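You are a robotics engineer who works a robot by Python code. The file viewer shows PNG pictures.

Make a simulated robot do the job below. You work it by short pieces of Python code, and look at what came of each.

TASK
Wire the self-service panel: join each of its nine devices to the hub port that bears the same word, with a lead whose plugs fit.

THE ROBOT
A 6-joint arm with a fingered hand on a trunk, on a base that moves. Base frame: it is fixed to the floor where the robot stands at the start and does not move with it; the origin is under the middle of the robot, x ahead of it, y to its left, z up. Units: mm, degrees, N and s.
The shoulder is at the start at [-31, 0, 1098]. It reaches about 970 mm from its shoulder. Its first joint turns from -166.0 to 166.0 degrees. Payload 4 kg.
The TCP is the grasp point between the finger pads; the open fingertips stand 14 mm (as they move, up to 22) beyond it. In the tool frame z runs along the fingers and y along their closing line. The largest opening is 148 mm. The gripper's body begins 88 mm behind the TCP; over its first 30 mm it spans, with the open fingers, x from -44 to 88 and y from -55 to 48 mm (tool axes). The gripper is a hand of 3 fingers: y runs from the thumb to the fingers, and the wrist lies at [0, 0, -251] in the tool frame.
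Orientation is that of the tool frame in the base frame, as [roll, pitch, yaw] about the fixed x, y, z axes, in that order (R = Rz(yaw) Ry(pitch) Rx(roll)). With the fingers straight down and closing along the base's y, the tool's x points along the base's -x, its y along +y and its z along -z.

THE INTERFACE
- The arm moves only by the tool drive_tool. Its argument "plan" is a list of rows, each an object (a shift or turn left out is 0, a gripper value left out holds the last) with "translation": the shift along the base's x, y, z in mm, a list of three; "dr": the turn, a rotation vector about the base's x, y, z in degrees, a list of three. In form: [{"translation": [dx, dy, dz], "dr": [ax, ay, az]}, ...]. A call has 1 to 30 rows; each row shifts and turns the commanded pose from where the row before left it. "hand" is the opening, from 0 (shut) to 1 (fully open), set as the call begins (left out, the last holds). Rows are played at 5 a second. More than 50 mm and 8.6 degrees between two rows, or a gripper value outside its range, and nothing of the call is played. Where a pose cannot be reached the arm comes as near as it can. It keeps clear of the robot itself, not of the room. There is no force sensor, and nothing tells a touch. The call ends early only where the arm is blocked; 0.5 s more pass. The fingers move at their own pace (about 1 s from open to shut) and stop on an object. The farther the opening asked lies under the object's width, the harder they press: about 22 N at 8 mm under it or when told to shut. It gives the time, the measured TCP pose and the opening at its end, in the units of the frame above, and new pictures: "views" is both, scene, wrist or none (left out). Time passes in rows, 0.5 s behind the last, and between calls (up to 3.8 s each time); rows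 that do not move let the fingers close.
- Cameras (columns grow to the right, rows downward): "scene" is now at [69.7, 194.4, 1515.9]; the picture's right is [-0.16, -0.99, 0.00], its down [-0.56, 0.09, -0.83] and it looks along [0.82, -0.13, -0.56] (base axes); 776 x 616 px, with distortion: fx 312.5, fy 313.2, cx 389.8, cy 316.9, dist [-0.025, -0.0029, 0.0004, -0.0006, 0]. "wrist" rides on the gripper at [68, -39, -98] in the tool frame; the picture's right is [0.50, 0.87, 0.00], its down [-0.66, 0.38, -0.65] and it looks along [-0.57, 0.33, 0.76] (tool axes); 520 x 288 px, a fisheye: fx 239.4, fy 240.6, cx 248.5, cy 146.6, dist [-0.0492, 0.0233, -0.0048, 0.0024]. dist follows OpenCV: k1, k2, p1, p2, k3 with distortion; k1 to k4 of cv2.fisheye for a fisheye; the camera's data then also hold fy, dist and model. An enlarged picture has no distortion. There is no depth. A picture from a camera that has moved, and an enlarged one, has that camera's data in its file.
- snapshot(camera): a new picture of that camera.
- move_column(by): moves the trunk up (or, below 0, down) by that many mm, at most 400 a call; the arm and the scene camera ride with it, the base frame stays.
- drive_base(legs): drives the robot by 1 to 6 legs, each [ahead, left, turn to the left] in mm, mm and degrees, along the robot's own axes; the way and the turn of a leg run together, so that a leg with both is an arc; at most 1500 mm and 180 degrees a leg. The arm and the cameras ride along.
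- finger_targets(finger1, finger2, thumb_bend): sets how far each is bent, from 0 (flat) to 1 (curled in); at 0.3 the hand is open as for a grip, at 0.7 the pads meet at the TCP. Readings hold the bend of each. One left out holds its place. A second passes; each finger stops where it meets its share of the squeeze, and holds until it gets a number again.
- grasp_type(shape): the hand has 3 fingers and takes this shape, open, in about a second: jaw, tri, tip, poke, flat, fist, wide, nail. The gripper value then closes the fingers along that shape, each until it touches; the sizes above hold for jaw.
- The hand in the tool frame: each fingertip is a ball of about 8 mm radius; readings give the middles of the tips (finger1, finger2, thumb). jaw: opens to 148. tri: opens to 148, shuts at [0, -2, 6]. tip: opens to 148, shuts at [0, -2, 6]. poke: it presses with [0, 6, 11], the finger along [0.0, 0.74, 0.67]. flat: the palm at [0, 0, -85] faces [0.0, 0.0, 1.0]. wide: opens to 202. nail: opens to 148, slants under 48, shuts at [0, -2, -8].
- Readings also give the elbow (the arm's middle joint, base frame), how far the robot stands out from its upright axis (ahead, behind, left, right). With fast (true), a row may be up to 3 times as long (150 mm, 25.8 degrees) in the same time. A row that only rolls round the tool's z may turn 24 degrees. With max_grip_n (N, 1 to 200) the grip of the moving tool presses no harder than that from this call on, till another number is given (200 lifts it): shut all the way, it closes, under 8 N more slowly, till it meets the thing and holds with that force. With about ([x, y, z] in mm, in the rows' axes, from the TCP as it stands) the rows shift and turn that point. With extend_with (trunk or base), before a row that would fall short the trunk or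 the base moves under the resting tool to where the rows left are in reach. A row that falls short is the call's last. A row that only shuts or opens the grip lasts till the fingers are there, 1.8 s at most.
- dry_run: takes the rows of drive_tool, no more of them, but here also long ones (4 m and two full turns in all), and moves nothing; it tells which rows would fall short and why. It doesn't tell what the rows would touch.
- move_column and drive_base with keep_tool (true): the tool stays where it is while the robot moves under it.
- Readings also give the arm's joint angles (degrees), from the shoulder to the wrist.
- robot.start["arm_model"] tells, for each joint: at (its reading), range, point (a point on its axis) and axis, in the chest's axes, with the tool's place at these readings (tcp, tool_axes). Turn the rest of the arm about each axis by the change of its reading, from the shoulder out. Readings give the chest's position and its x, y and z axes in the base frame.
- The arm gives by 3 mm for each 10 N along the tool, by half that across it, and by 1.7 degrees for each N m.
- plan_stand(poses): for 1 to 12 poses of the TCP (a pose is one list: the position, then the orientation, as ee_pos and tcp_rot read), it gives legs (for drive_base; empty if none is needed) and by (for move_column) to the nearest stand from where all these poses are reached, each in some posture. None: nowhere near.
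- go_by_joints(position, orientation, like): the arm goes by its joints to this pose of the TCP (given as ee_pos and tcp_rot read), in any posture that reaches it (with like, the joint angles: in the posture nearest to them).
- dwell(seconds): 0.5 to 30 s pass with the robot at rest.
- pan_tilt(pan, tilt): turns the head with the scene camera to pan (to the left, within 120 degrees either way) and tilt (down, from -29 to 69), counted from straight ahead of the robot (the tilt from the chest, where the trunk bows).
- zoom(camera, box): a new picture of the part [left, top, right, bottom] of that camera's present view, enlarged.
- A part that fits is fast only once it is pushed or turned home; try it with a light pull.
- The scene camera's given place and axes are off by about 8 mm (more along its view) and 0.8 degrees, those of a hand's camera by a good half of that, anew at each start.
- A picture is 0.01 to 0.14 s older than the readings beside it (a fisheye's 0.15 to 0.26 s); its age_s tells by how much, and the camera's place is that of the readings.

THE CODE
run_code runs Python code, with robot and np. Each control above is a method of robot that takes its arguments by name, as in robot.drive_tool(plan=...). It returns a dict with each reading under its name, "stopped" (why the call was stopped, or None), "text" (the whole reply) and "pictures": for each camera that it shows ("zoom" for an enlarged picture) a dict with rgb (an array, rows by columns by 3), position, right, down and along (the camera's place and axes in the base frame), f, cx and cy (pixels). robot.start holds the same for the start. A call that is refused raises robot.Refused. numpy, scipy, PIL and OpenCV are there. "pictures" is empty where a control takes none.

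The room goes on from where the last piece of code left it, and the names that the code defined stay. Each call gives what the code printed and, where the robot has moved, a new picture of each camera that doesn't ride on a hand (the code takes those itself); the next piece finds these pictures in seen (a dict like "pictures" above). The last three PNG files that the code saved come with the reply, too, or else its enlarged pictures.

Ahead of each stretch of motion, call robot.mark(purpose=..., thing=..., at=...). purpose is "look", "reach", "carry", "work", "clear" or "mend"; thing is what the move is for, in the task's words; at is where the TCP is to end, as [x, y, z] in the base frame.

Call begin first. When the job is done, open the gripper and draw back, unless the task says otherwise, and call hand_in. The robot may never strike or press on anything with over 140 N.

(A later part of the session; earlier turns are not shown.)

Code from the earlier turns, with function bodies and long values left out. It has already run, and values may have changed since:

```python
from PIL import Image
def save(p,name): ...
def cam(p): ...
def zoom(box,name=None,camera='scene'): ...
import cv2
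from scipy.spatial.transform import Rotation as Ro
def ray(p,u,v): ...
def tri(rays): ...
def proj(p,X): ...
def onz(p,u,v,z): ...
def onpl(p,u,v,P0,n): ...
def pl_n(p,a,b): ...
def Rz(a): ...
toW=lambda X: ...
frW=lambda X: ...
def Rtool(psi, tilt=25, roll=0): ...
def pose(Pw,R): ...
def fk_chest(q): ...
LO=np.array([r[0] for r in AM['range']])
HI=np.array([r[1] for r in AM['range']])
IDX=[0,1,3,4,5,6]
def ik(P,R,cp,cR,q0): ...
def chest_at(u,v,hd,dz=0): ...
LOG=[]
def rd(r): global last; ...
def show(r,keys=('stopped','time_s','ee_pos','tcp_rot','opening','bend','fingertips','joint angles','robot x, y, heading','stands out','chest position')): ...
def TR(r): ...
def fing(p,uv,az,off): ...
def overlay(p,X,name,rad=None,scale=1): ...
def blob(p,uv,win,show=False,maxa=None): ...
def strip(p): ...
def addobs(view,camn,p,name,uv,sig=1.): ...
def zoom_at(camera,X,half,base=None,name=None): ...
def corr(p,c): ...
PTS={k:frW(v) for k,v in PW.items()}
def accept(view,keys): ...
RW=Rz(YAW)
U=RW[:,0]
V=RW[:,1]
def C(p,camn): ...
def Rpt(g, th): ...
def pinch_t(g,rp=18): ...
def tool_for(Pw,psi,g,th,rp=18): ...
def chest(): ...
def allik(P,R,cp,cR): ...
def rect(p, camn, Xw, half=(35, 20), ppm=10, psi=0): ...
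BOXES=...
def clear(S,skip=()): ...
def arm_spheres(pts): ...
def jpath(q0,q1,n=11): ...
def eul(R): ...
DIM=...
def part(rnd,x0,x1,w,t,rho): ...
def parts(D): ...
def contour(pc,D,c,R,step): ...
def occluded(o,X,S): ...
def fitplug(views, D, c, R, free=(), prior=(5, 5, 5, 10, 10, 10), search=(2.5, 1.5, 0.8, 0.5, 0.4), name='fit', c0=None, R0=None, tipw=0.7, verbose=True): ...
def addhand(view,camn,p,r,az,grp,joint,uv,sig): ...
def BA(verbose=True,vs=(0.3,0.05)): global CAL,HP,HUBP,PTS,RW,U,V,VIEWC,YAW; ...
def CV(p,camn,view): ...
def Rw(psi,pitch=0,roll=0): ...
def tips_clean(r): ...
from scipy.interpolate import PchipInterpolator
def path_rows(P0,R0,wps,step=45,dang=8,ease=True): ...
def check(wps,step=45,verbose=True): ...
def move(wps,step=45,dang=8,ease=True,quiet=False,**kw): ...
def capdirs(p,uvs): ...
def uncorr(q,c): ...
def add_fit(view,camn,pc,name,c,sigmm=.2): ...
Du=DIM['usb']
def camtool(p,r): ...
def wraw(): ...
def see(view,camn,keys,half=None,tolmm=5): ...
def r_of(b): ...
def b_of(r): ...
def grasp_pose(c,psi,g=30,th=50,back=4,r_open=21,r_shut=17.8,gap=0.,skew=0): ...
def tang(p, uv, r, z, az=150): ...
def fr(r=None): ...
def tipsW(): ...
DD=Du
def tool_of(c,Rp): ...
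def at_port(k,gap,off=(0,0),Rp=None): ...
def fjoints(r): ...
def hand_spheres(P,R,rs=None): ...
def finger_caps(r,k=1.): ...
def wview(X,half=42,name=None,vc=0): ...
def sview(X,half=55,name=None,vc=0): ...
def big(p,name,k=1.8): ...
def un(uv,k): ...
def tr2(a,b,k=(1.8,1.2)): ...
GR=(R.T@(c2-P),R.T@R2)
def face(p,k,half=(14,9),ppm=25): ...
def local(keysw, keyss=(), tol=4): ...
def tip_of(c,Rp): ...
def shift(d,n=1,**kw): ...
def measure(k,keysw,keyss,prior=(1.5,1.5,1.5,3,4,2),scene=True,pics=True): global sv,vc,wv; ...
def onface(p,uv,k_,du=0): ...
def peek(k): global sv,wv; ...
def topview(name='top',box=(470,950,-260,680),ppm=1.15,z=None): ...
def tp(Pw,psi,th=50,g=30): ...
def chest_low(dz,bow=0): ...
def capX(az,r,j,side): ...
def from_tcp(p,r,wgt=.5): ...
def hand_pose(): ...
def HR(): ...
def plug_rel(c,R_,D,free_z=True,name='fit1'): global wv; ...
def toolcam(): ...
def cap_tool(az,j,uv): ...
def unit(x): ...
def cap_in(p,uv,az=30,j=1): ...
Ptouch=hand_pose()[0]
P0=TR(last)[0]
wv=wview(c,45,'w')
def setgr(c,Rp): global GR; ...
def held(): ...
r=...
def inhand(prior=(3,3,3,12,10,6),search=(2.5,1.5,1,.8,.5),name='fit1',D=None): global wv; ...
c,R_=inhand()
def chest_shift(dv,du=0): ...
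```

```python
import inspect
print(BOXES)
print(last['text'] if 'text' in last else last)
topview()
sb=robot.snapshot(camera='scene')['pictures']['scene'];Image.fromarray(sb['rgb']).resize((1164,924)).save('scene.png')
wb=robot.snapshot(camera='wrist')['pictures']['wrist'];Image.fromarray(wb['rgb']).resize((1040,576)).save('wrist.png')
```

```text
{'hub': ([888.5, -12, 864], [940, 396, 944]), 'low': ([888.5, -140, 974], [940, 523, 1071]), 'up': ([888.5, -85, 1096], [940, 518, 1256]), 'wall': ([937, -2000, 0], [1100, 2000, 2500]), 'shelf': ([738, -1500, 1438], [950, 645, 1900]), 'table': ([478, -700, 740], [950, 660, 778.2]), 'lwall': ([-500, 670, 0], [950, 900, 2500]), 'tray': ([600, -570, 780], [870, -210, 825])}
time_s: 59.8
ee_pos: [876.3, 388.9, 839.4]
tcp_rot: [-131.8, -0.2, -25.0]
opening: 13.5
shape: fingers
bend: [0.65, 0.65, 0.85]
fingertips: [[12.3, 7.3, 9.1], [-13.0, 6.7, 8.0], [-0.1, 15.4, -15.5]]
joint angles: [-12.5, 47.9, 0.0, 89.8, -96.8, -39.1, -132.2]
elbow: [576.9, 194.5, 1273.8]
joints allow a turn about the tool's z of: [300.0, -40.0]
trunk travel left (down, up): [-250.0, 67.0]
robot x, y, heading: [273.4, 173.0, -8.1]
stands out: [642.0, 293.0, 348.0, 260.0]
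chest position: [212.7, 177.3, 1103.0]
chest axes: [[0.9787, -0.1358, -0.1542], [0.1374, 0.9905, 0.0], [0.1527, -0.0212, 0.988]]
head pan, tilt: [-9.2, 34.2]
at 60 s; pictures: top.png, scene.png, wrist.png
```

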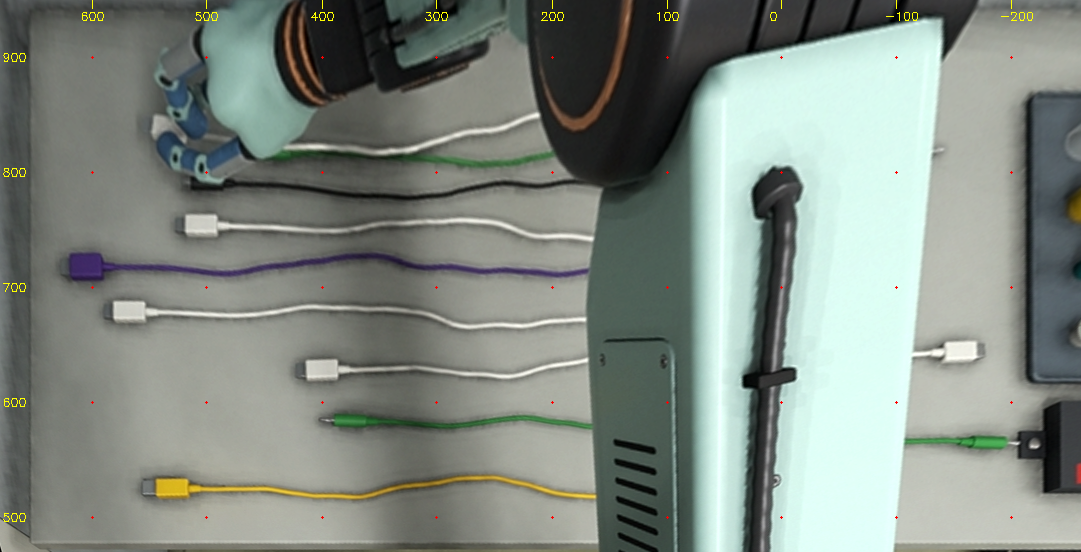

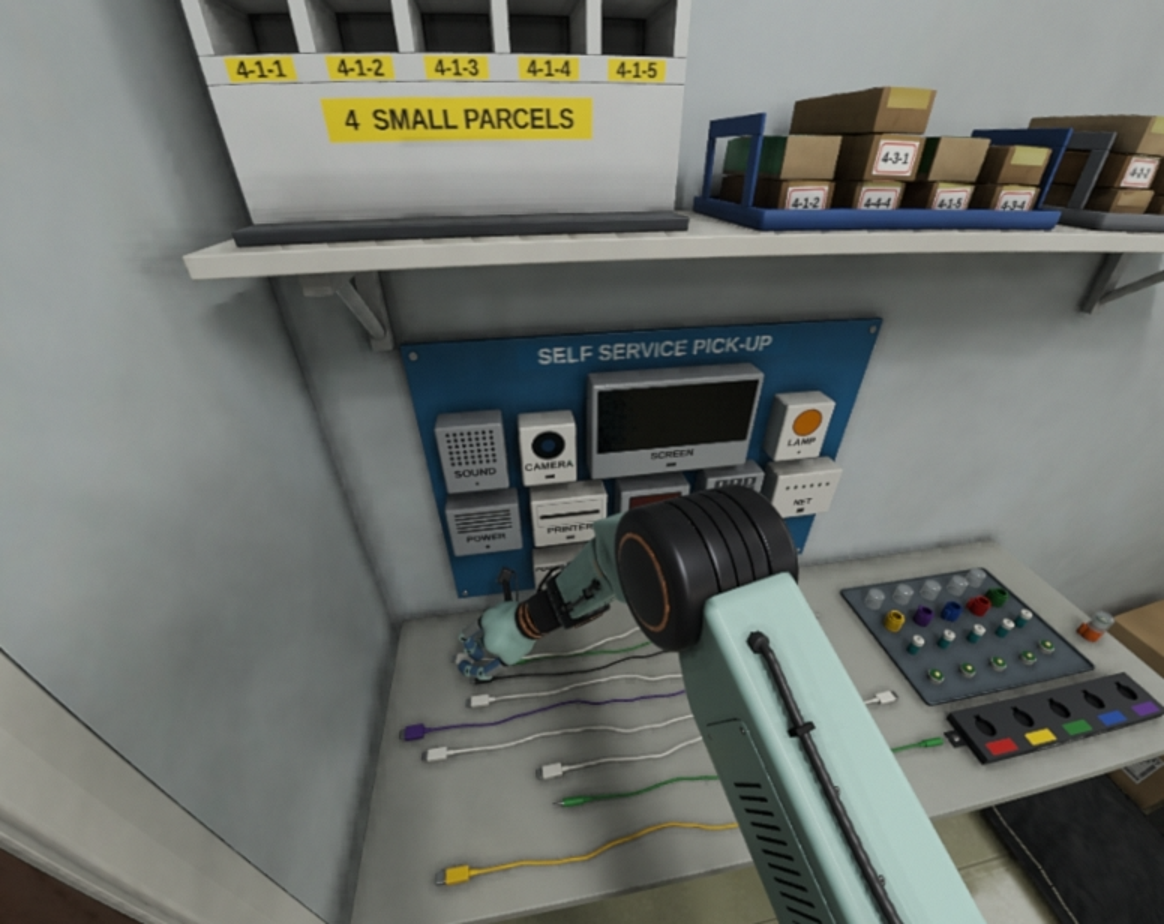

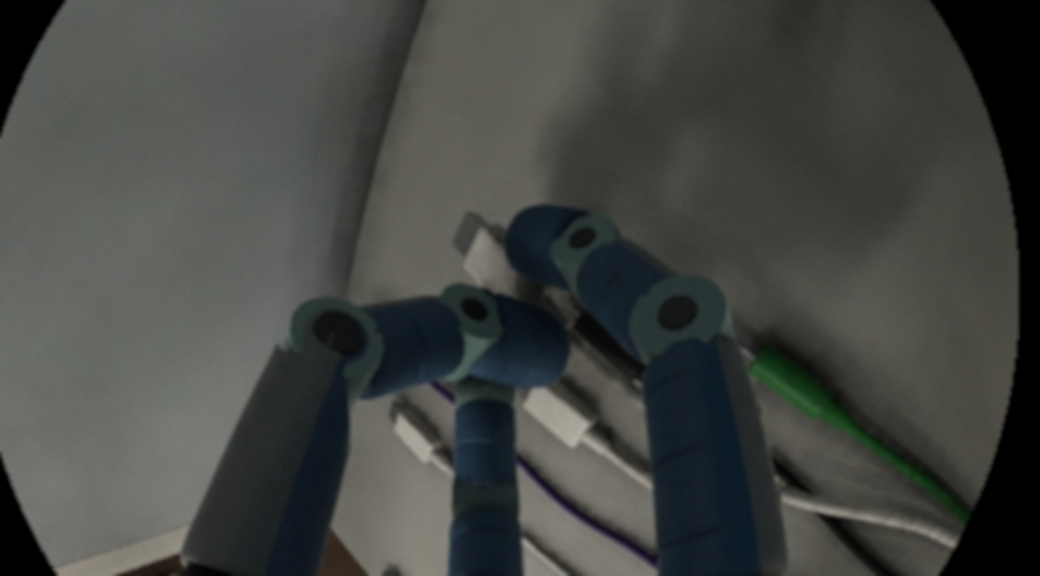

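```python
print(LO,HI)
print(GR[0],Ro.from_matrix(GR[1]).as_rotvec(degrees=True))
print(robot.start['arm_model'])
```

```text
[-164.  -84.    0.    2. -164. -115. -172.] [164. 118.   0. 147. 164. 115. 172.]
[-1.   6.1 13.8] [  86.7 -101.9   55.8]
{'at': [27.4, 2.07, 0.0, 89.06, 4.12, 80.99, -117.77], 'range': [[-164.0, 164.0], [-84.0, 118.0], [0.0, 0.0], [2.0, 147.0], [-164.0, 164.0], [-115.0, 115.0], [-172.0, 172.0]], 'point': [[30.0, 0.0, -167.5], [30.0, 0.0, 0.0], [33.6, -1.9, 112.2], [75.8, -23.7, 372.8], [174.6, -75.0, 408.6], [383.2, -183.1, 404.0], [394.0, -183.1, 334.8]], 'axis': [[0.0, 0.0, -1.0], [0.4602, 0.8878, 0.0], [0.0, 0.0, 0.0], [0.4602, 0.8878, 0.0], [0.8876, -0.4601, -0.0198], [0.4603, 0.8849, 0.0719], [0.1544, 0.0, -0.988]], 'slides': [False, False, False, False, False, False, False], 'tcp': [421.9, -183.1, 156.3], 'tool_axes': [[-0.988, -0.0001, -0.1544], [-0.0001, 1.0, -0.0001], [0.1544, 0.0, -0.988]]}
at 60 s; pictures: none, as the robot has not moved
```

```python
for gap in (25,-9):
  P,R=at_port('hPRINTER',gap)
  for dv in (-150,-110,-70,0,30,60):
    for du in (0,):
        print(gap,dv,du,[np.round(q[IDX]).astype(int).tolist() for q in allik(P,R,*chest_shift(dv,du))])
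print(toW(np.array([273.4,173.0,0])),toW(chest()[0]),last['stands out'])
```

```text
25 -150 0 [[-16, 33, 118, -142, 41, -18], [-16, 33, 118, 38, -41, 162]]
25 -110 0 [[-11, 33, 120, -150, 41, -14], [-11, 33, 120, 30, -41, 166]]
25 -70 0 [[-5, 32, 121, -157, 40, -10], [-5, 32, 121, 23, -40, 170]]
25 0 0 []
25 30 0 []
25 60 0 []
-9 -150 0 [[-15, 36, 111, -141, 37, -21], [-15, 36, 111, 39, -37, 159]]
-9 -110 0 [[-10, 35, 113, -148, 37, -17], [-10, 35, 113, 32, -37, 163]]
-9 -70 0 [[-5, 34, 115, -156, 36, -13], [-5, 34, 115, 24, -36, 167]]
-9 0 0 []
-9 30 0 []
-9 60 0 []
[243.4 213.1   0. ] [ 182.8  208.  1103. ] [642.0, 293.0, 348.0, 260.0]
at 60 s; pictures: none, as the robot has not moved
```

```python
def jsim(q0,q1,cp,cR,n=9,plug=True):
    for s in np.linspace(0,1,n):
        p,r,pts=fk_chest(q0+(q1-q0)*s);P=cR@p+cp;R=cR@r
        c=clear(np.r_[hand_spheres(P,R),arm_spheres(pts@cR.T+cp)])
        print(round(s,2),toW(P+R@GR[0]).round(),np.round(Ro.from_matrix(RW.T@R@GR[1]).as_euler('xyz',degrees=True)).tolist(),{k:round(v) for k,v in c.items() if v<80})
w1=tool_of(frW([690,470,985]),Rw(68,0,0))
em,mn,Q=check([w1])
q0=np.zeros(7);q0[IDX]=Q[-1]
cp,cR=chest_shift(-110)
P,R=at_port('hPRINTER',60,off=(0,12))
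sol=allik(P,R,cp,cR);print([np.round(q[IDX]) for q in sol])
jsim(q0,sol[0],cp,cR)
```

```text
rows 6 ikerr 0.0 clear {'low': 20.2} qend [ -11.   14.  130.  -65.  -40. -153.] max dq [0. 7. 9. 8. 1. 6.] min|q5| 39
[array([ -12.,   29.,  127., -150.,   43.,  -12.]), array([-12.,  29., 127.,  30., -43., 168.])]
0.0 [690. 360. 985.] [-0.0, -0.0, 68.0] {}
0.12 [670. 330. 930.] [9.0, 12.0, 63.0] {}
0.25 [660. 289. 888.] [13.0, 23.0, 56.0] {}
0.38 [661. 244. 860.] [11.0, 32.0, 45.0] {'table': 78}
0.5 [675. 201. 846.] [3.0, 35.0, 31.0] {'table': 64}
0.62 [700. 165. 845.] [-4.0, 32.0, 17.0] {'table': 62}
0.75 [733. 143. 855.] [-8.0, 24.0, 7.0] {'table': 71}
0.88 [770. 136. 875.] [-6.0, 12.0, 2.0] {}
1.0 [805. 148. 901.] [-0.0, -0.0, 0.0] {'hub': 79}
at 60 s; pictures: none, as the robot has not moved
```

```python
w1=tool_of(frW([715,470,1000]),Rw(62,8,0))
em,mn,Q=check([w1])
q0=np.zeros(7);q0[IDX]=Q[-1]
cp,cR=chest_shift(-110)
P,R=tool_of(frW([770,150,945]),Rw(0,10,0))
sol=allik(P,R,cp,cR);print([np.round(q[IDX]) for q in sol])
jsim(q0,sol[0],cp,cR)
print(robot.dry_run(plan=path_rows(*TR(last),[w1])[0])['text'])
```

```text
rows 6 ikerr 0.0 clear {'low': 18.6} qend [ -16.   11.  125.  -74.  -24. -137.] max dq [1. 7. 9. 6. 3. 3.] min|q5| 24
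[array([ -13.,   16.,  128., -130.,   26.,  -34.]), array([-13.,  16., 128.,  50., -26., 146.])]
0.0 [ 715.  360. 1000.] [-0.0, 8.0, 62.0] {}
0.12 [710. 331. 972.] [4.0, 14.0, 56.0] {}
0.25 [708. 300. 950.] [6.0, 20.0, 48.0] {}
0.38 [710. 269. 934.] [5.0, 24.0, 40.0] {}
0.5 [716. 238. 925.] [3.0, 25.0, 30.0] {}
0.62 [726. 209. 922.] [0.0, 24.0, 21.0] {}
0.75 [738. 184. 925.] [-1.0, 21.0, 12.0] {}
0.88 [753. 164. 933.] [-2.0, 16.0, 5.0] {}
1.0 [770. 150. 945.] [-0.0, 10.0, 0.0] {}
every row is in reach
fingertips at the last pose, as now bent (base frame): [[785.0, 341.0, 1003.0], [766.0, 360.0, 1003.0], [759.0, 334.0, 1012.0]]
at 60 s; pictures: scene
```

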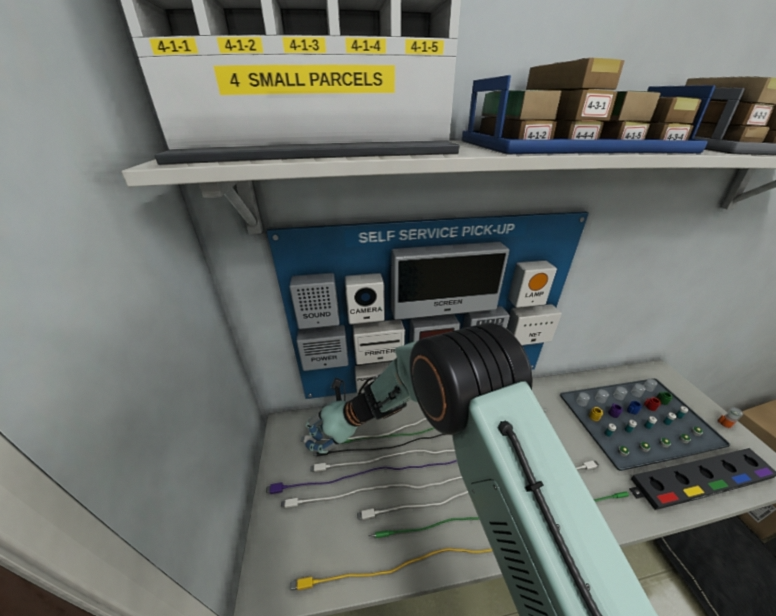

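```python
robot.mark(purpose='carry',thing='white USB lead, plug to hub port PRINTER',at=at_port('hPRINTER',-9)[0].tolist())
r=move([w1])
r=rd(robot.drive_base(legs=[[0,-110,0]]));print(r['stopped'],r['robot x, y, heading'],toW(np.r_[r['robot x, y, heading'][:2],0]),r['bend'],r['joint angles'])
topview()
c,R_=inhand()
```

```text
t 61.3 at [ 712.1  463.5 1014.3] err [ 0.7 -1.2  0.6] [-0.11, 0.38, -0.07] q [ -16.   11.  124.  -75.  -24. -135.] bend [0.65, 0.65, 0.85]
None [263.2, 60.2, -8.0] [250.8 100.1   0. ] [0.65, 0.65, 0.86] [-15.7, 11.3, 0.0, 124.3, -75.5, -24.1, -134.7]
fit c [715.84, 360.14, 999.88] rpy [0.1, 6.0, 61.5] {} n [63] sd [0.19, 1.09, 1.4, 1.4, 1.35, 0.85]
tips in plug [[-6.3, -12.1, 1.7], [-3.0, 12.9, 2.4]] change [-0.2, -0.2, 0.3] [-0.1, -2.4, -0.7]
at 63 s; pictures: scene, top.png, fit1.png
```

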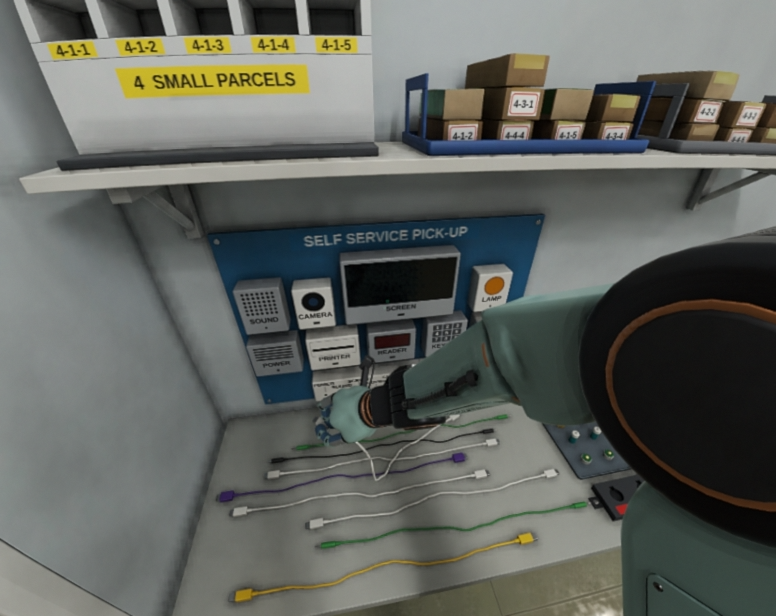

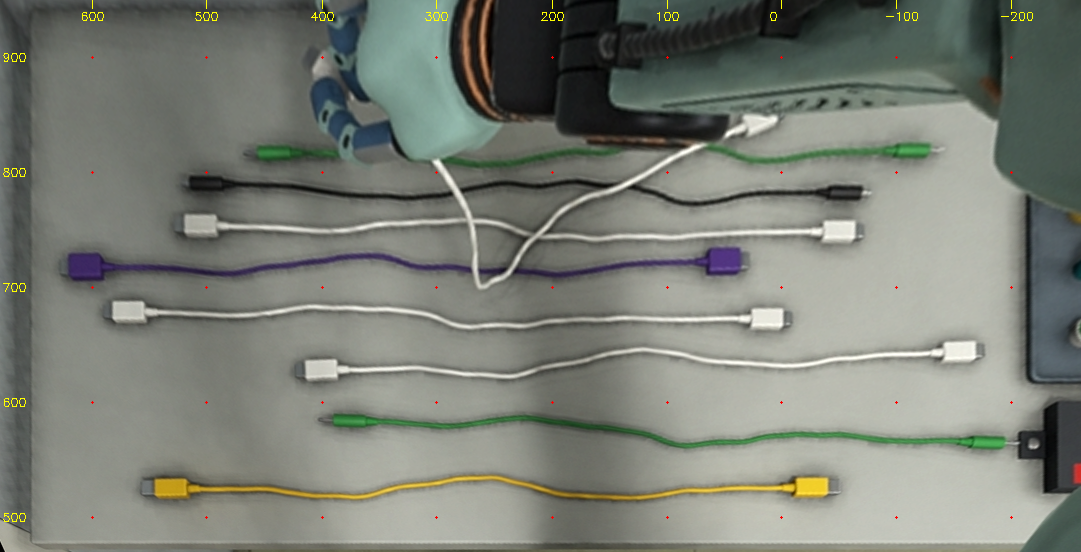

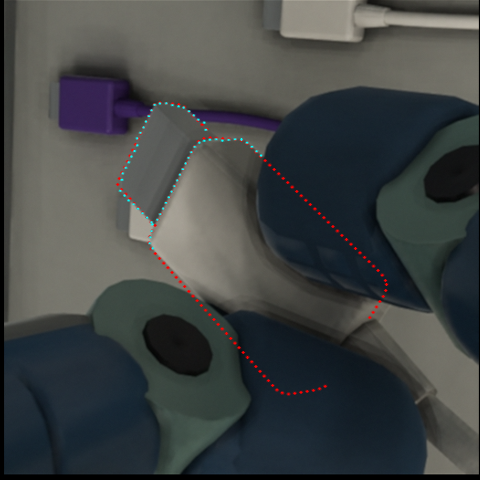

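```python
setgr(c,R_)
def goj(P,R,side=1,sim=False,sol=None):
    cp,cR=chest();s=allik(P,R,cp,cR);s=[q for q in s if q[5]*side>0]
    q0=np.array(last['joint angles']);s.sort(key=lambda q:np.abs(q-q0).max());q=s[0];print('to q',np.round(q[IDX]))
    if sim: jsim(q0,q,cp,cR);return
    r=rd(robot.go_by_joints(position=P.tolist(),orientation=Ro.from_matrix(R).as_euler('xyz',degrees=True).tolist(),like=q.tolist()))
    P2,R2=TR(r);print('t',r['time_s'],r['stopped'],'at',toW(P2),'err',toW(P2-P),np.round(np.degrees(toW(Ro.from_matrix(R2@R.T).as_rotvec())),2).tolist(),'q',np.round(np.array(r['joint angles'])[IDX]),'bend',r['bend']);return r
P,R=tool_of(frW([790,150,935]),Rw(0,8,0))
goj(P,R,1,sim=True)
```

```text
to q [ -12.   19.  125. -132.   25.  -34.]
0.0 [717. 359. 999.] [0.0, 6.0, 61.0] {}
0.12 [715. 330. 970.] [4.0, 12.0, 55.0] {}
0.25 [716. 300. 948.] [5.0, 17.0, 47.0] {}
0.38 [721. 268. 932.] [5.0, 21.0, 39.0] {}
0.5 [729. 238. 922.] [3.0, 22.0, 30.0] {}
0.62 [741. 209. 918.] [0.0, 22.0, 21.0] {}
0.75 [755. 185. 919.] [-1.0, 19.0, 12.0] {}
0.88 [772. 165. 925.] [-2.0, 14.0, 5.0] {}
1.0 [790. 150. 935.] [0.0, 8.0, -0.0] {}
at 63 s; pictures: none, as the robot has not moved
```

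```python
r=goj(P,R,1)
r=move([at_port('hPRINTER',14)],step=35)
c,R_=measure('hPRINTER',['hPRINTER','hCAMERA','hREADER','hKEYPAD','hLAMP'],['hPOWER','hSOUND','hSCREEN','hKEYPAD','hCAMERA','hPRINTER'],prior=(2,2,2,6,8,4))
```

```text
to q [ -12.   19.  125. -132.   25.  -34.]
Traceback (most recent call last):
  File "code102", line 1, in <module>
    r=goj(P,R,1)
  File "code101", line 6, in goj
    r=rd(robot.go_by_joints(position=P.tolist(),orientation=Ro.from_matrix(R).as_euler('xyz',degrees=True).tolist(),like=q.tolist()))
         ~~~~~~~~~~~~~~~~~~^^^^^^^^^^^^^^^^^^^^^^^^^^^^^^^^^^^^^^^^^^^^^^^^^^^^^^^^^^^^^^^^^^^^^^^^^^^^^^^^^^^^^^^^^^^^^^^^^^^^^^^^^
Refused: it found no way there; nothing moved
at 63 s; pictures: scene
```

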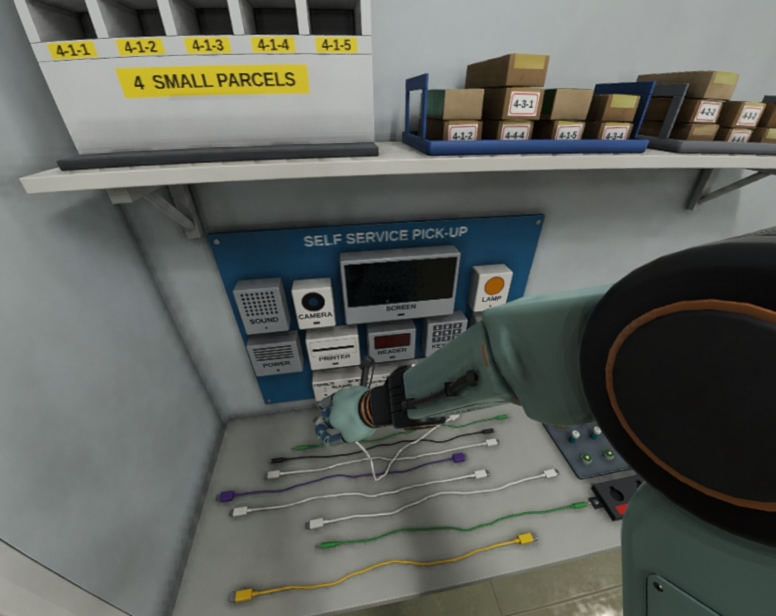

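```python
def fkb(q,cp=None,cR=None):
    if cp is None: cp,cR=chest()
    p,r,pts=fk_chest(q);return cR@p+cp,cR@r
def rows_of(PP,RR):
    RR=Ro.from_matrix(np.array(RR));dp=np.diff(np.array(PP),axis=0);dr=np.degrees((RR[1:]*RR[:-1].inv()).as_rotvec())
    return [{'translation':a.tolist(),'dr':b.tolist()} for a,b in zip(dp,dr)]
cp,cR=chest();q0=np.array(last['joint angles']);q1=[q for q in allik(P,R,cp,cR) if q[5]>0][0]
PR=[fkb(q0+(q1-q0)*s) for s in np.linspace(0,1,11)]
print(toW(PR[0][0]-TR(last)[0]),np.degrees(Ro.from_matrix(PR[0][1]@TR(last)[1].T).as_rotvec()))
PP=[TR(last)[0]]+[p[0] for p in PR[1:]];RR=[TR(last)[1]]+[p[1] for p in PR[1:]]
rows=rows_of(PP,RR);print([(round(np.linalg.norm(x['translation'])),round(np.linalg.norm(x['dr']),1)) for x in rows])
d=robot.dry_run(plan=rows);print(d['text']);print([k for k in d])
```

```text
[ 0.2 -1.6 -0.9] [ 0.1 -0.   0. ]
[(33, np.float64(8.0)), (30, np.float64(7.7)), (29, np.float64(7.5)), (27, np.float64(7.2)), (26, np.float64(7.0)), (24, np.float64(6.8)), (23, np.float64(6.7)), (21, np.float64(6.7)), (20, np.float64(6.7)), (19, np.float64(6.8))]
would fall short: row 6 (row 6: the arm can't take that pose from this posture; short by 24.0 mm and 7.0 degrees; another posture of the arm reaches the last pose; with extend_with the robot looks for a place from which the rows are in reach)
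fingertips at the last pose, as now bent (base frame): [[796.0, 13.0, 938.0], [803.0, 38.0, 938.0], [779.0, 33.0, 949.0]]
['stopped', 'text', 'would fall short', 'fingertips at the last pose, as now bent (base frame)', 'pictures']
at 63 s; pictures: scene
```

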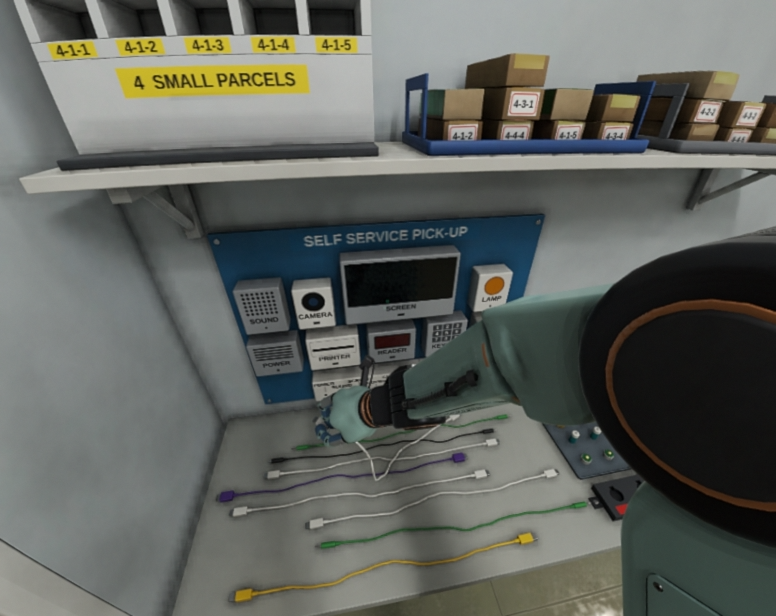

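```python
prev=None
for i,l in enumerate(LOG):
    if 'joint angles' in l:
        q=np.round(np.array(l['joint angles'])[IDX])
        if prev is None or np.abs(q-prev).max()>15: print(i,l['time_s'],q.astype(int).tolist(),toW(np.array(l['ee_pos'])).round(),l.get('stopped'))
        prev=q
def tryrows(qs):
    PR=[fkb(q) for q in qs];PP=[TR(last)[0]]+[p[0] for p in PR];RR=[TR(last)[1]]+[p[1] for p in PR]
    rows=rows_of(PP,RR);d=robot.dry_run(plan=rows);return d['text'].split('\n')[0][:140],rows
for n in (11,12,14,17,20,25,30):
    qs=[q0+(q1-q0)*s for s in np.linspace(0,1,n+1)[1:]]
    print(n,[round(q[5],1) for q in qs if abs(q[5])<5],tryrows(qs)[0])
```

```text
0 1.3 [27, 2, 89, 4, 81, -118] [ 404. -122. 1192.] None
2 7.5 [-5, 22, 136, -59, -42, 74] [664. 400. 910.] None
4 10.9 [-9, 58, 70, -113, -52, 117] [844. 507. 824.] None
24 33.3 [21, 35, 111, -64, -41, 132] [836. 133. 902.] None
26 35.6 [18, 36, 103, -84, -31, 153] [858. 135. 894.] None
32 44.2 [-11, 59, 72, -106, -45, 116] [852. 530. 807.] None
33 45.3 [-11, 48, 88, -100, -43, 109] [815. 508. 856.] None
37 52.4 [-13, 43, 96, -94, -38, -135] [782. 520. 856.] None
39 54.9 [-12, 56, 76, -104, -40, -124] [851. 528. 813.] None
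45 61.3 [-16, 11, 124, -75, -24, -135] [ 712.  464. 1014.] None
11 [np.float64(-2.0), np.float64(2.4)] would fall short: row 6 (row 6: the arm can't take that pose from this posture; short by 10.0 mm and 3.0 degrees; another posture of the arm
12 [np.float64(-3.8), np.float64(0.2), np.float64(4.3)] would fall short: row 7 (row 7: the arm can't take that pose from this posture; short by 20.0 mm and 6.0 degrees; another posture of the arm
14 [np.float64(-3.2), np.float64(0.2), np.float64(3.7)] would fall short: row 8 (row 8: the arm can't take that pose from this posture; short by 16.0 mm and 5.0 degrees; another posture of the arm
17 [np.float64(-4.1), np.float64(-1.2), np.float64(1.7), np.float64(4.5)] would fall short: row 9 (row 9: the arm can't take that pose from this posture; short by 7.0 mm and 2.0 degrees; another posture of the arm 
20 [np.float64(-4.6), np.float64(-2.2), np.float64(0.2), np.float64(2.7)] would fall short: row 11 (row 11: the arm can't take that pose from this posture; short by 12.0 mm and 3.0 degrees; another posture of the a
25 [np.float64(-4.6), np.float64(-2.7), np.float64(-0.7), np.float64(1.2), np.float64(3.2)] every row is in reach
30 [np.float64(-4.6), np.float64(-3.0), np.float64(-1.4), np.float64(0.2), np.float64(1.9), np.float64(3.5)] every row is in reach
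at 63 s; pictures: scene
```

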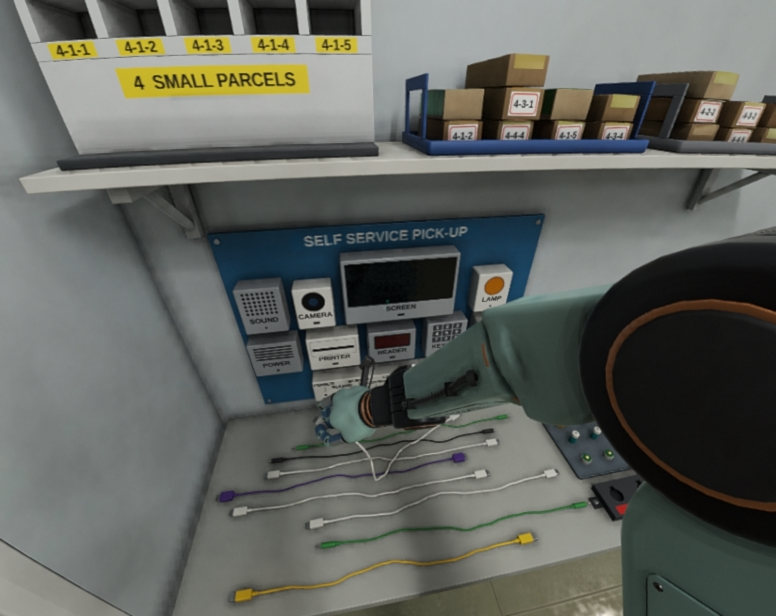

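```python
def cross_qs(q0,q1,n1,n2,jump=4.,frac=None,roll=0.):
    # joint path with one row that takes joint 5 from -jump to +jump while joint 4 stands
    s=q0[5]/(q0[5]-q1[5]);qm=q0+(q1-q0)*s;sg=np.sign(q1[5]);d=(q1-q0)/(n1+n2+1)
    qa=qm-d/2;qb=qm+d/2;qa[4]=qb[4]=qm[4];qa[5]=-sg*jump;qb[5]=sg*jump;qa[6]=qm[6]-roll/2;qb[6]=qm[6]+roll/2
    return [q0+(qa-q0)*t for t in np.linspace(0,1,n1+1)[1:]]+[qb+(q1-qb)*t for t in np.linspace(0,1,n2+1)]
qtest=q1.copy();qtest[4]=-160;qtest[5]=40;qtest[6]=0   # only in reach with joint 5 above zero
for jump,roll in [(2,0),(3,0),(4,0),(3,4),(2,4),(1,0),(1,3)]:
    qs=cross_qs(q0,q1,6,6,jump,roll=roll);qs2=qs+[q1+(qtest-q1)*t for t in np.linspace(0,1,6)[1:]]
    t,rows=tryrows(qs2);print(jump,roll,t,round(max(np.linalg.norm(x['dr']) for x in rows[:13]),1))
for n in (25,):
    qs=[q0+(q1-q0)*s for s in np.linspace(0,1,n+1)[1:]]+[q1+(qtest-q1)*t for t in np.linspace(0,1,6)[1:]]
    print(n,tryrows(qs)[0])
```

```text
2 0 every row is in reach 6.3
3 0 every row is in reach 6.2
4 0 every row is in reach 8.1
3 4 every row is in reach 7.4
2 4 would fall short: row 7 (row 7: the arm can't take that pose from this posture; short by 8.0 mm and 2.0 degrees; another posture of the arm  6.1
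1 0 every row is in reach 6.4
1 3 every row is in reach 6.3
25 every row is in reach
at 63 s; pictures: scene
```

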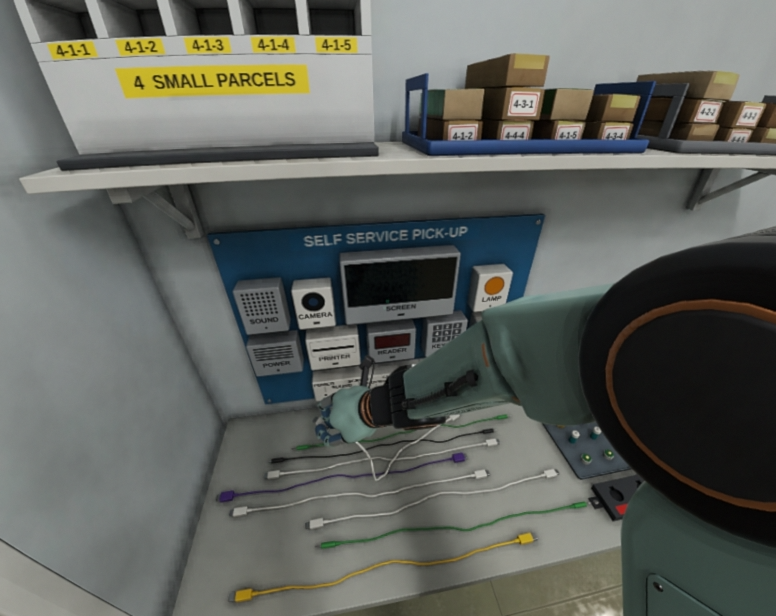

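```python
def jplan(wps,step=45,dang=8,jump=3.,verbose=True,dq=16):
    # wps: (P,R,side) ; joint-space path through them, crossing the straight wrist cleanly
    cp,cR=chest();P0,R0=TR(last);q=ik(P0,R0,cp,cR,np.array(last['joint angles']))[0];Qs=[q]
    for w in wps:
        side=w[2] if len(w)>2 else np.sign(Qs[-1][5])
        s=[x for x in allik(w[0],w[1],cp,cR) if x[5]*side>0];assert s,'no ik'
        s.sort(key=lambda x:np.abs(x-Qs[-1]).max());Qs.append(s[0])
    Qs=np.array(Qs);t=np.r_[0,np.cumsum(np.maximum(np.linalg.norm(np.diff(Qs,axis=0)*[3,3,0,3,1,1.5,1],axis=1),1e-3))]
    f=PchipInterpolator(t,Qs) if len(Qs)>2 else (lambda s:Qs[0]+np.outer(np.atleast_1d(s)/t[-1],Qs[1]-Qs[0]))
    S=np.linspace(0,t[-1],401);Q=f(S);segs=[Q]
    cr=np.where(Q[1:,5]*Q[:-1,5]<0)[0]
    if len(cr):
        i=cr[0];a=np.where(np.abs(Q[:i+1,5])>=jump)[0][-1];b=i+1+np.where(np.abs(Q[i+1:,5])>=jump)[0][0]
        m=(Q[a]+Q[b])/2;A=Q[:a+1].copy();B=Q[b:].copy()
        for j in (4,6):
            A[:,j]+=(m[j]-A[-1,j])*np.linspace(0,1,len(A))**2;B[:,j]+=(m[j]-B[0,j])*np.linspace(1,0,len(B))**2
        segs=[A,B]
    out=[]
    for si,Q in enumerate(segs):
        PR=[fkb(q,cp,cR) for q in Q];PP=np.array([p[0] for p in PR]);RR=Ro.from_matrix(np.array([p[1] for p in PR]))
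        d=np.maximum(np.maximum(np.linalg.norm(np.diff(PP,axis=0),axis=1)/step,np.degrees((RR[1:]*RR[:-1].inv()).magnitude())/dang),np.abs(np.diff(Q,axis=0)).max(1)/dq);c=np.r_[0,np.cumsum(d)]
        e0=si==0;e1=si==len(segs)-1;n=int(np.ceil(c[-1]+.5*e0+.5*e1));w=np.ones(max(n,1))
        if n>2:
            if e0: w[0]=.5
            if e1: w[-1]=.5
        s=np.r_[0,np.cumsum(w)]/w.sum()*c[-1];out+=[np.array([np.interp(x,c,Q[:,j]) for j in range(7)]) for x in s]
    PR=[fkb(q,cp,cR) for q in out];rows=rows_of([P0]+[p[0] for p in PR[1:-1]]+[wps[-1][0]],[R0]+[p[1] for p in PR[1:-1]]+[wps[-1][1]])
    mn={}
    for q,(P,R) in zip(out,PR):
        for k,v in clear(np.r_[hand_spheres(P,R),arm_spheres(fk_chest(q)[2]@cR.T+cp)]).items(): mn[k]=min(mn.get(k,1e9),v)
    if verbose:
        print('rows',len(rows),'clear',{k:v for k,v in mn.items() if v<40},'q',[np.round(q[IDX]).astype(int).tolist() for q in Qs])
        print('path',[toW(p[0]).round().astype(int).tolist() for p in PR[::2]])
        print('dry:',robot.dry_run(plan=rows[:30])['text'].split('\n')[0][:150])
    return rows
def play(rows,target=None,**kw):
    for i in range(0,len(rows),30):
        r=rd(robot.drive_tool(plan=rows[i:i+30],**kw))
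        if r['stopped']: print('STOPPED',r['stopped']);break
    P,R=TR(r);print('t',r['time_s'],'at',toW(P),*(['err',toW(P-target[0]),np.round(np.degrees(toW(Ro.from_matrix(R@target[1].T).as_rotvec())),2).tolist()] if target is not None else []),'q',np.round(np.array(r['joint angles'])[IDX]),'bend',r['bend']);return r
tg=at_port('hPRINTER',14)
rows=jplan([(*tool_of(frW([775,152,925]),Rw(2,8,0)),1),(*tg,1)])
```

```text
rows 13 clear {'hub': 32.8} q [[-16, 11, 124, -76, -24, -134], [-12, 19, 128, -140, 26, -27], [-10, 32, 117, -148, 35, -17]]
path [[713, 355, 1013], [706, 330, 989], [702, 291, 964], [707, 252, 949], [726, 200, 940], [757, 161, 940], [825, 148, 915]]
dry: every row is in reach
at 63 s; pictures: scene
```

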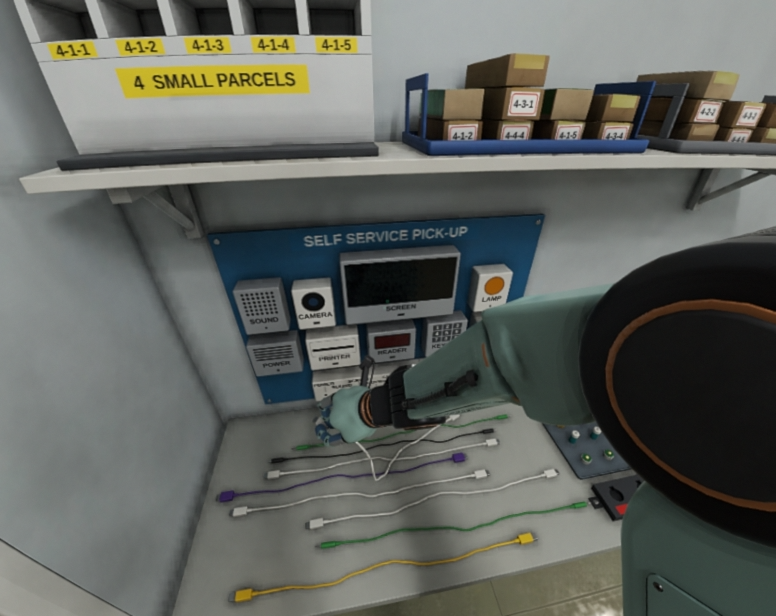

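```python
r=play(rows,tg)
c,R_=measure('hPRINTER',['hPRINTER','hCAMERA','hREADER','hKEYPAD','hLAMP'],['hPOWER','hSOUND','hSCREEN','hKEYPAD','hCAMERA','hPRINTER'],prior=(2,2,2,6,8,4))
```

```text
t 66.9 at [844.2 147.  903.2] err [ 0.6 -1.3  1.6] [0.2, -0.22, 0.03] q [ -10.   32.  118. -150.   36.  -16.] bend [0.65, 0.65, 0.87]
hPRINTER [-1.97, -0.1] 52; hREADER [-2.1, 0.04] 60; 
w11 [1.15, 0.12, -0.46, -0.03, 0.29, 0.19] res [-0.3, 0.3, 0.5, -0.3]
hPOWER [-0.22, 0.11] 27; hSOUND [-0.16, -0.08] 13; hSCREEN [-0.2, -0.08] 66; hKEYPAD [-0.03, -0.07] 58; hCAMERA [-0.06, -0.08] 57; hPRINTER [-3.28, 0.15] 27; 
s11 [0.08, 0.02, 0.04, -0.0, 0.0, -0.0] res [0.3, -0.5, 0.0, 0.3, 0.2, 0.3, -0.5, 0.2, -0.3, 0.3, 3.8, -0.6]
fit c [852.47, 146.52, 890.95] rpy [-0.2, 0.8, -1.7] {} n [24, 0] sd [1.34, 0.64, 1.45, 3.47, 4.17, 1.85]
tip - port [-12.69, -1.71, 1.76]
at 67 s; pictures: scene, fit1.png, w.png, s.png
```

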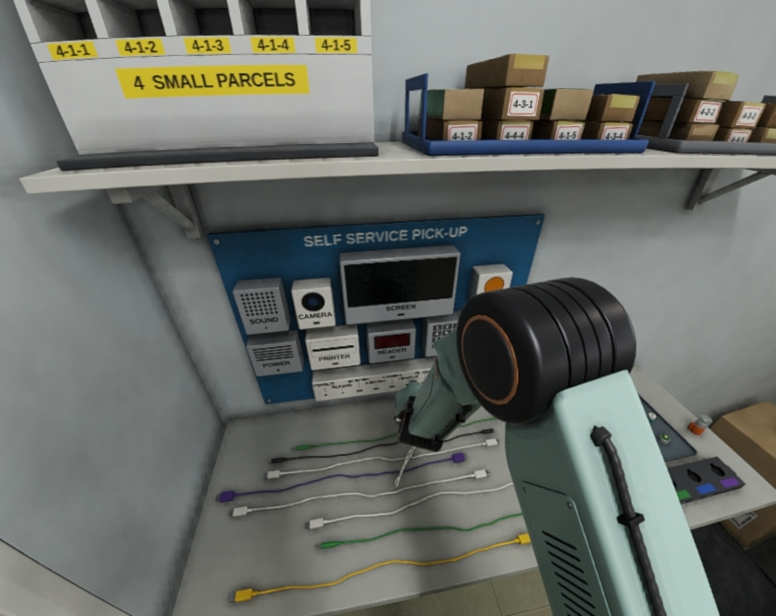

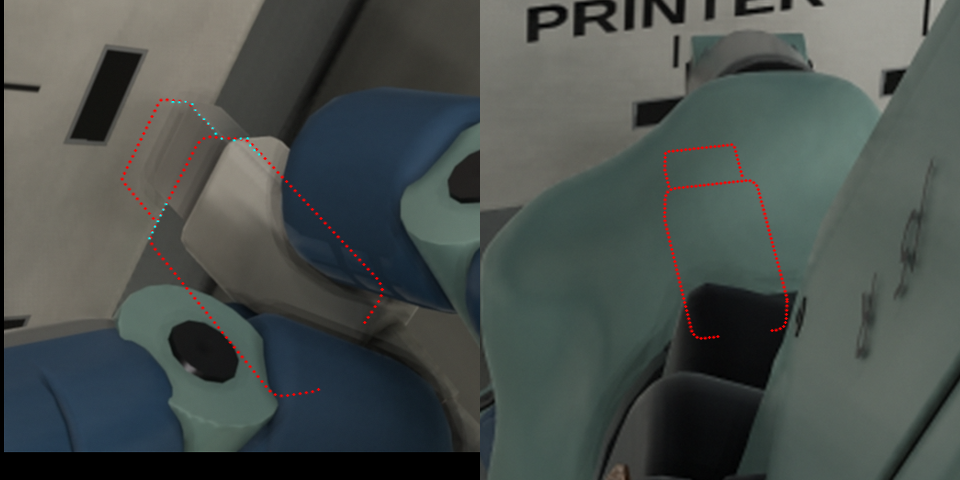

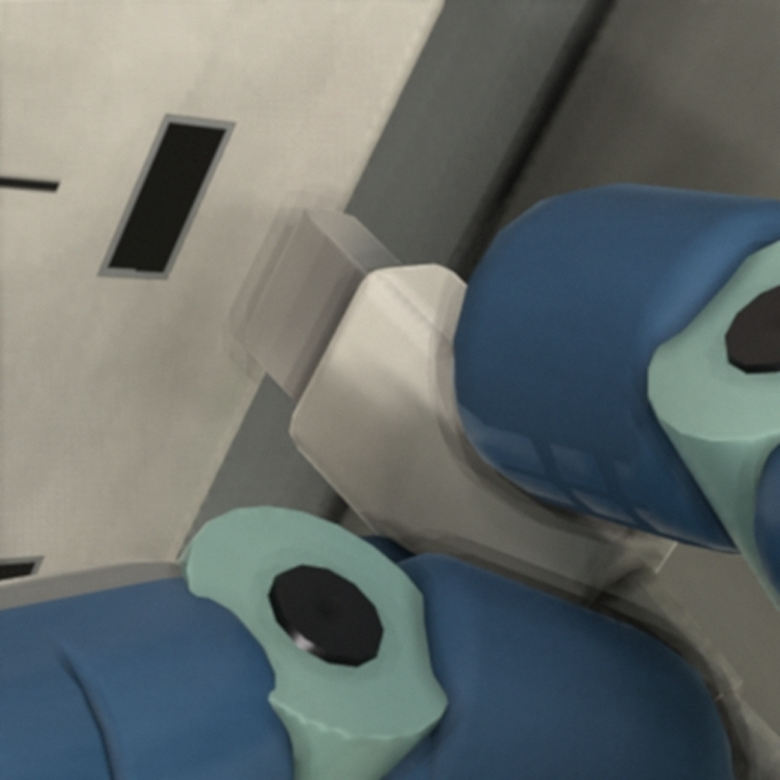

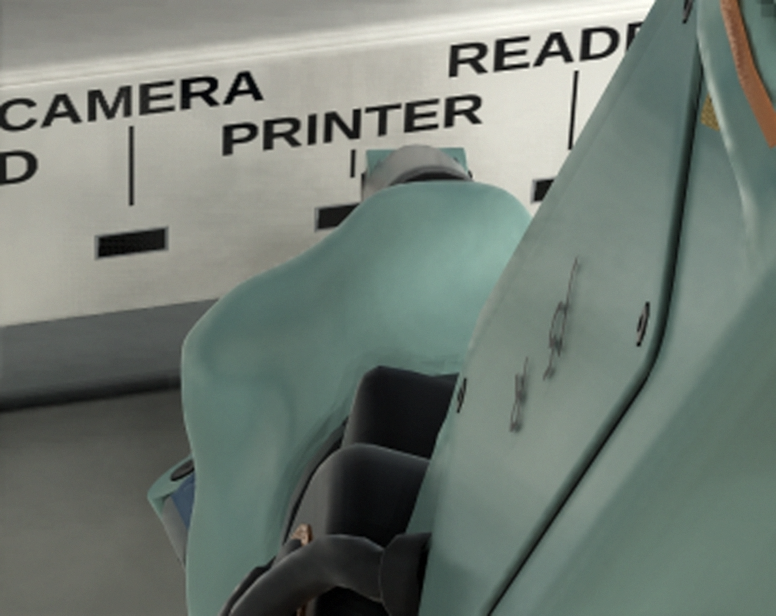

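```python
print(Du,DIM)
c,R_=inhand(prior=(3,3,3,12,10,6),search=(3,2,1,.8,.5));big(wv,'w',1.5)
```

```text
{'round': False, 'L': 27.6, 'w': 15.95, 't': 8.2, 'rho': 1.8, 'Lt': 9.3, 'wt': 12, 'tt': 4.6, 'rt': 0.5} {'usb': {'round': False, 'L': 27.6, 'w': 15.95, 't': 8.2, 'rho': 1.8, 'Lt': 9.3, 'wt': 12, 'tt': 4.6, 'rt': 0.5}, 'hdmi': {'round': False, 'L': 28, 'w': 20.5, 't': 11, 'rho': 1.8, 'Lt': 9, 'wt': 14, 'tt': 4.6, 'rt': 0.5}, 'net': {'round': False, 'L': 28, 'w': 16, 't': 14, 'rho': 1.8, 'Lt': 13, 'wt': 13, 'tt': 9, 'rt': 0.5}, 'dc': {'round': True, 'L': 28, 'w': 11, 't': 11, 'rho': 0.5, 'Lt': 9.5, 'wt': 5.5, 'tt': 5.5, 'rt': 0.5}, 'jack': {'round': True, 'L': 28, 'w': 10, 't': 10, 'rho': 0.5, 'Lt': 14, 'wt': 3.5, 'tt': 3.5, 'rt': 0.8}}
fit c [850.78, 145.41, 889.78] rpy [-5.6, -8.0, -5.3] {} n [65] sd [1.0, 0.42, 1.11, 1.81, 1.45, 1.13]
tips in plug [[-3.5, -12.2, 1.4], [-2.5, 12.9, 4.4]] change [-1.4, -0.7, -0.3] [-6.1, -7.4, -5.7]
at 67 s; pictures: fit1.png, w.png
```

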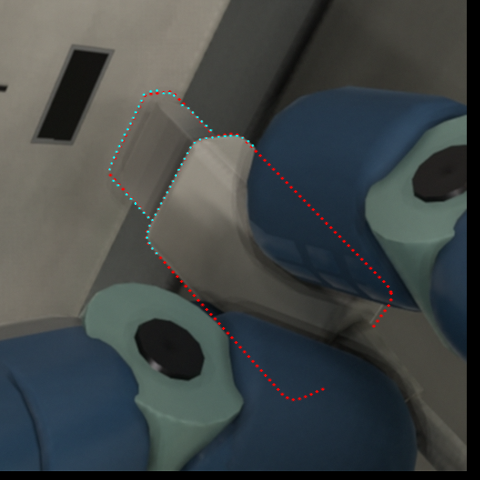

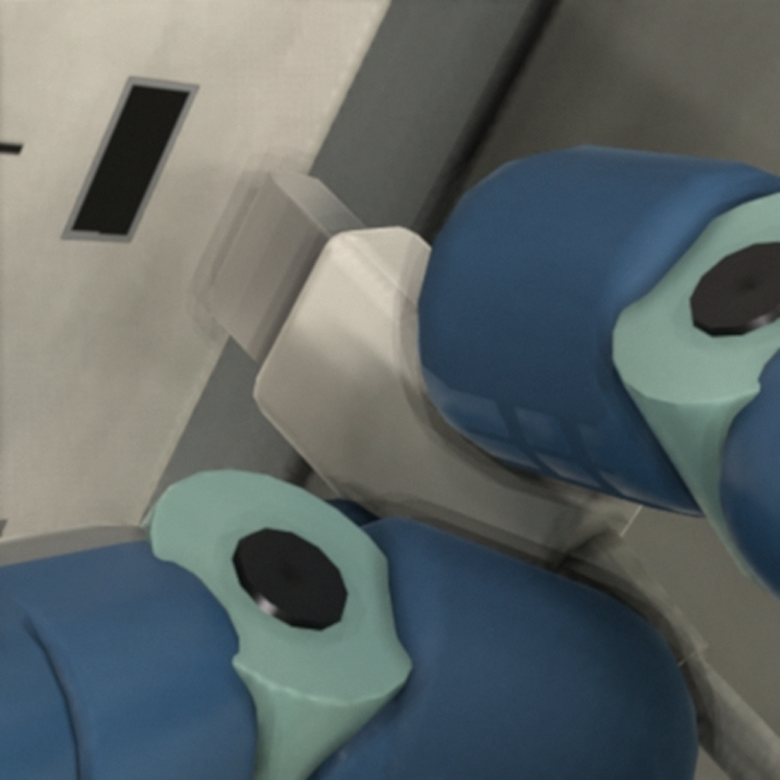

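```python
def enh(p,box,name,k=4,lo=None,hi=None,pts=()):
    x0,y0,x1,y1=box;c=p['rgb'][y0:y1,x0:x1].astype(float);g=c.mean(2);lo=np.percentile(g,3) if lo is None else lo;hi=np.percentile(g,99.5) if hi is None else hi
    im=cv2.resize(np.clip((c-lo)/(hi-lo)*255,0,255).astype(np.uint8),None,fx=k,fy=k,interpolation=cv2.INTER_CUBIC)
    for q in pts: cv2.circle(im,(int(((q[0]-x0+.5)*k-.5)*16),int(((q[1]-y0+.5)*k-.5)*16)),18,(255,0,0),-1,cv2.LINE_AA,4)
    Image.fromarray(im).save(name+'.png')
K=contour(wv,DD,c,R_,5)
enh(wv,(100,80,340,320),'e1',4,60,170)
enh(wv,(100,80,340,320),'e2',4,60,170,pts=K[:,6:8])
```

```text
at 67 s; pictures: e1.png, e2.png
```

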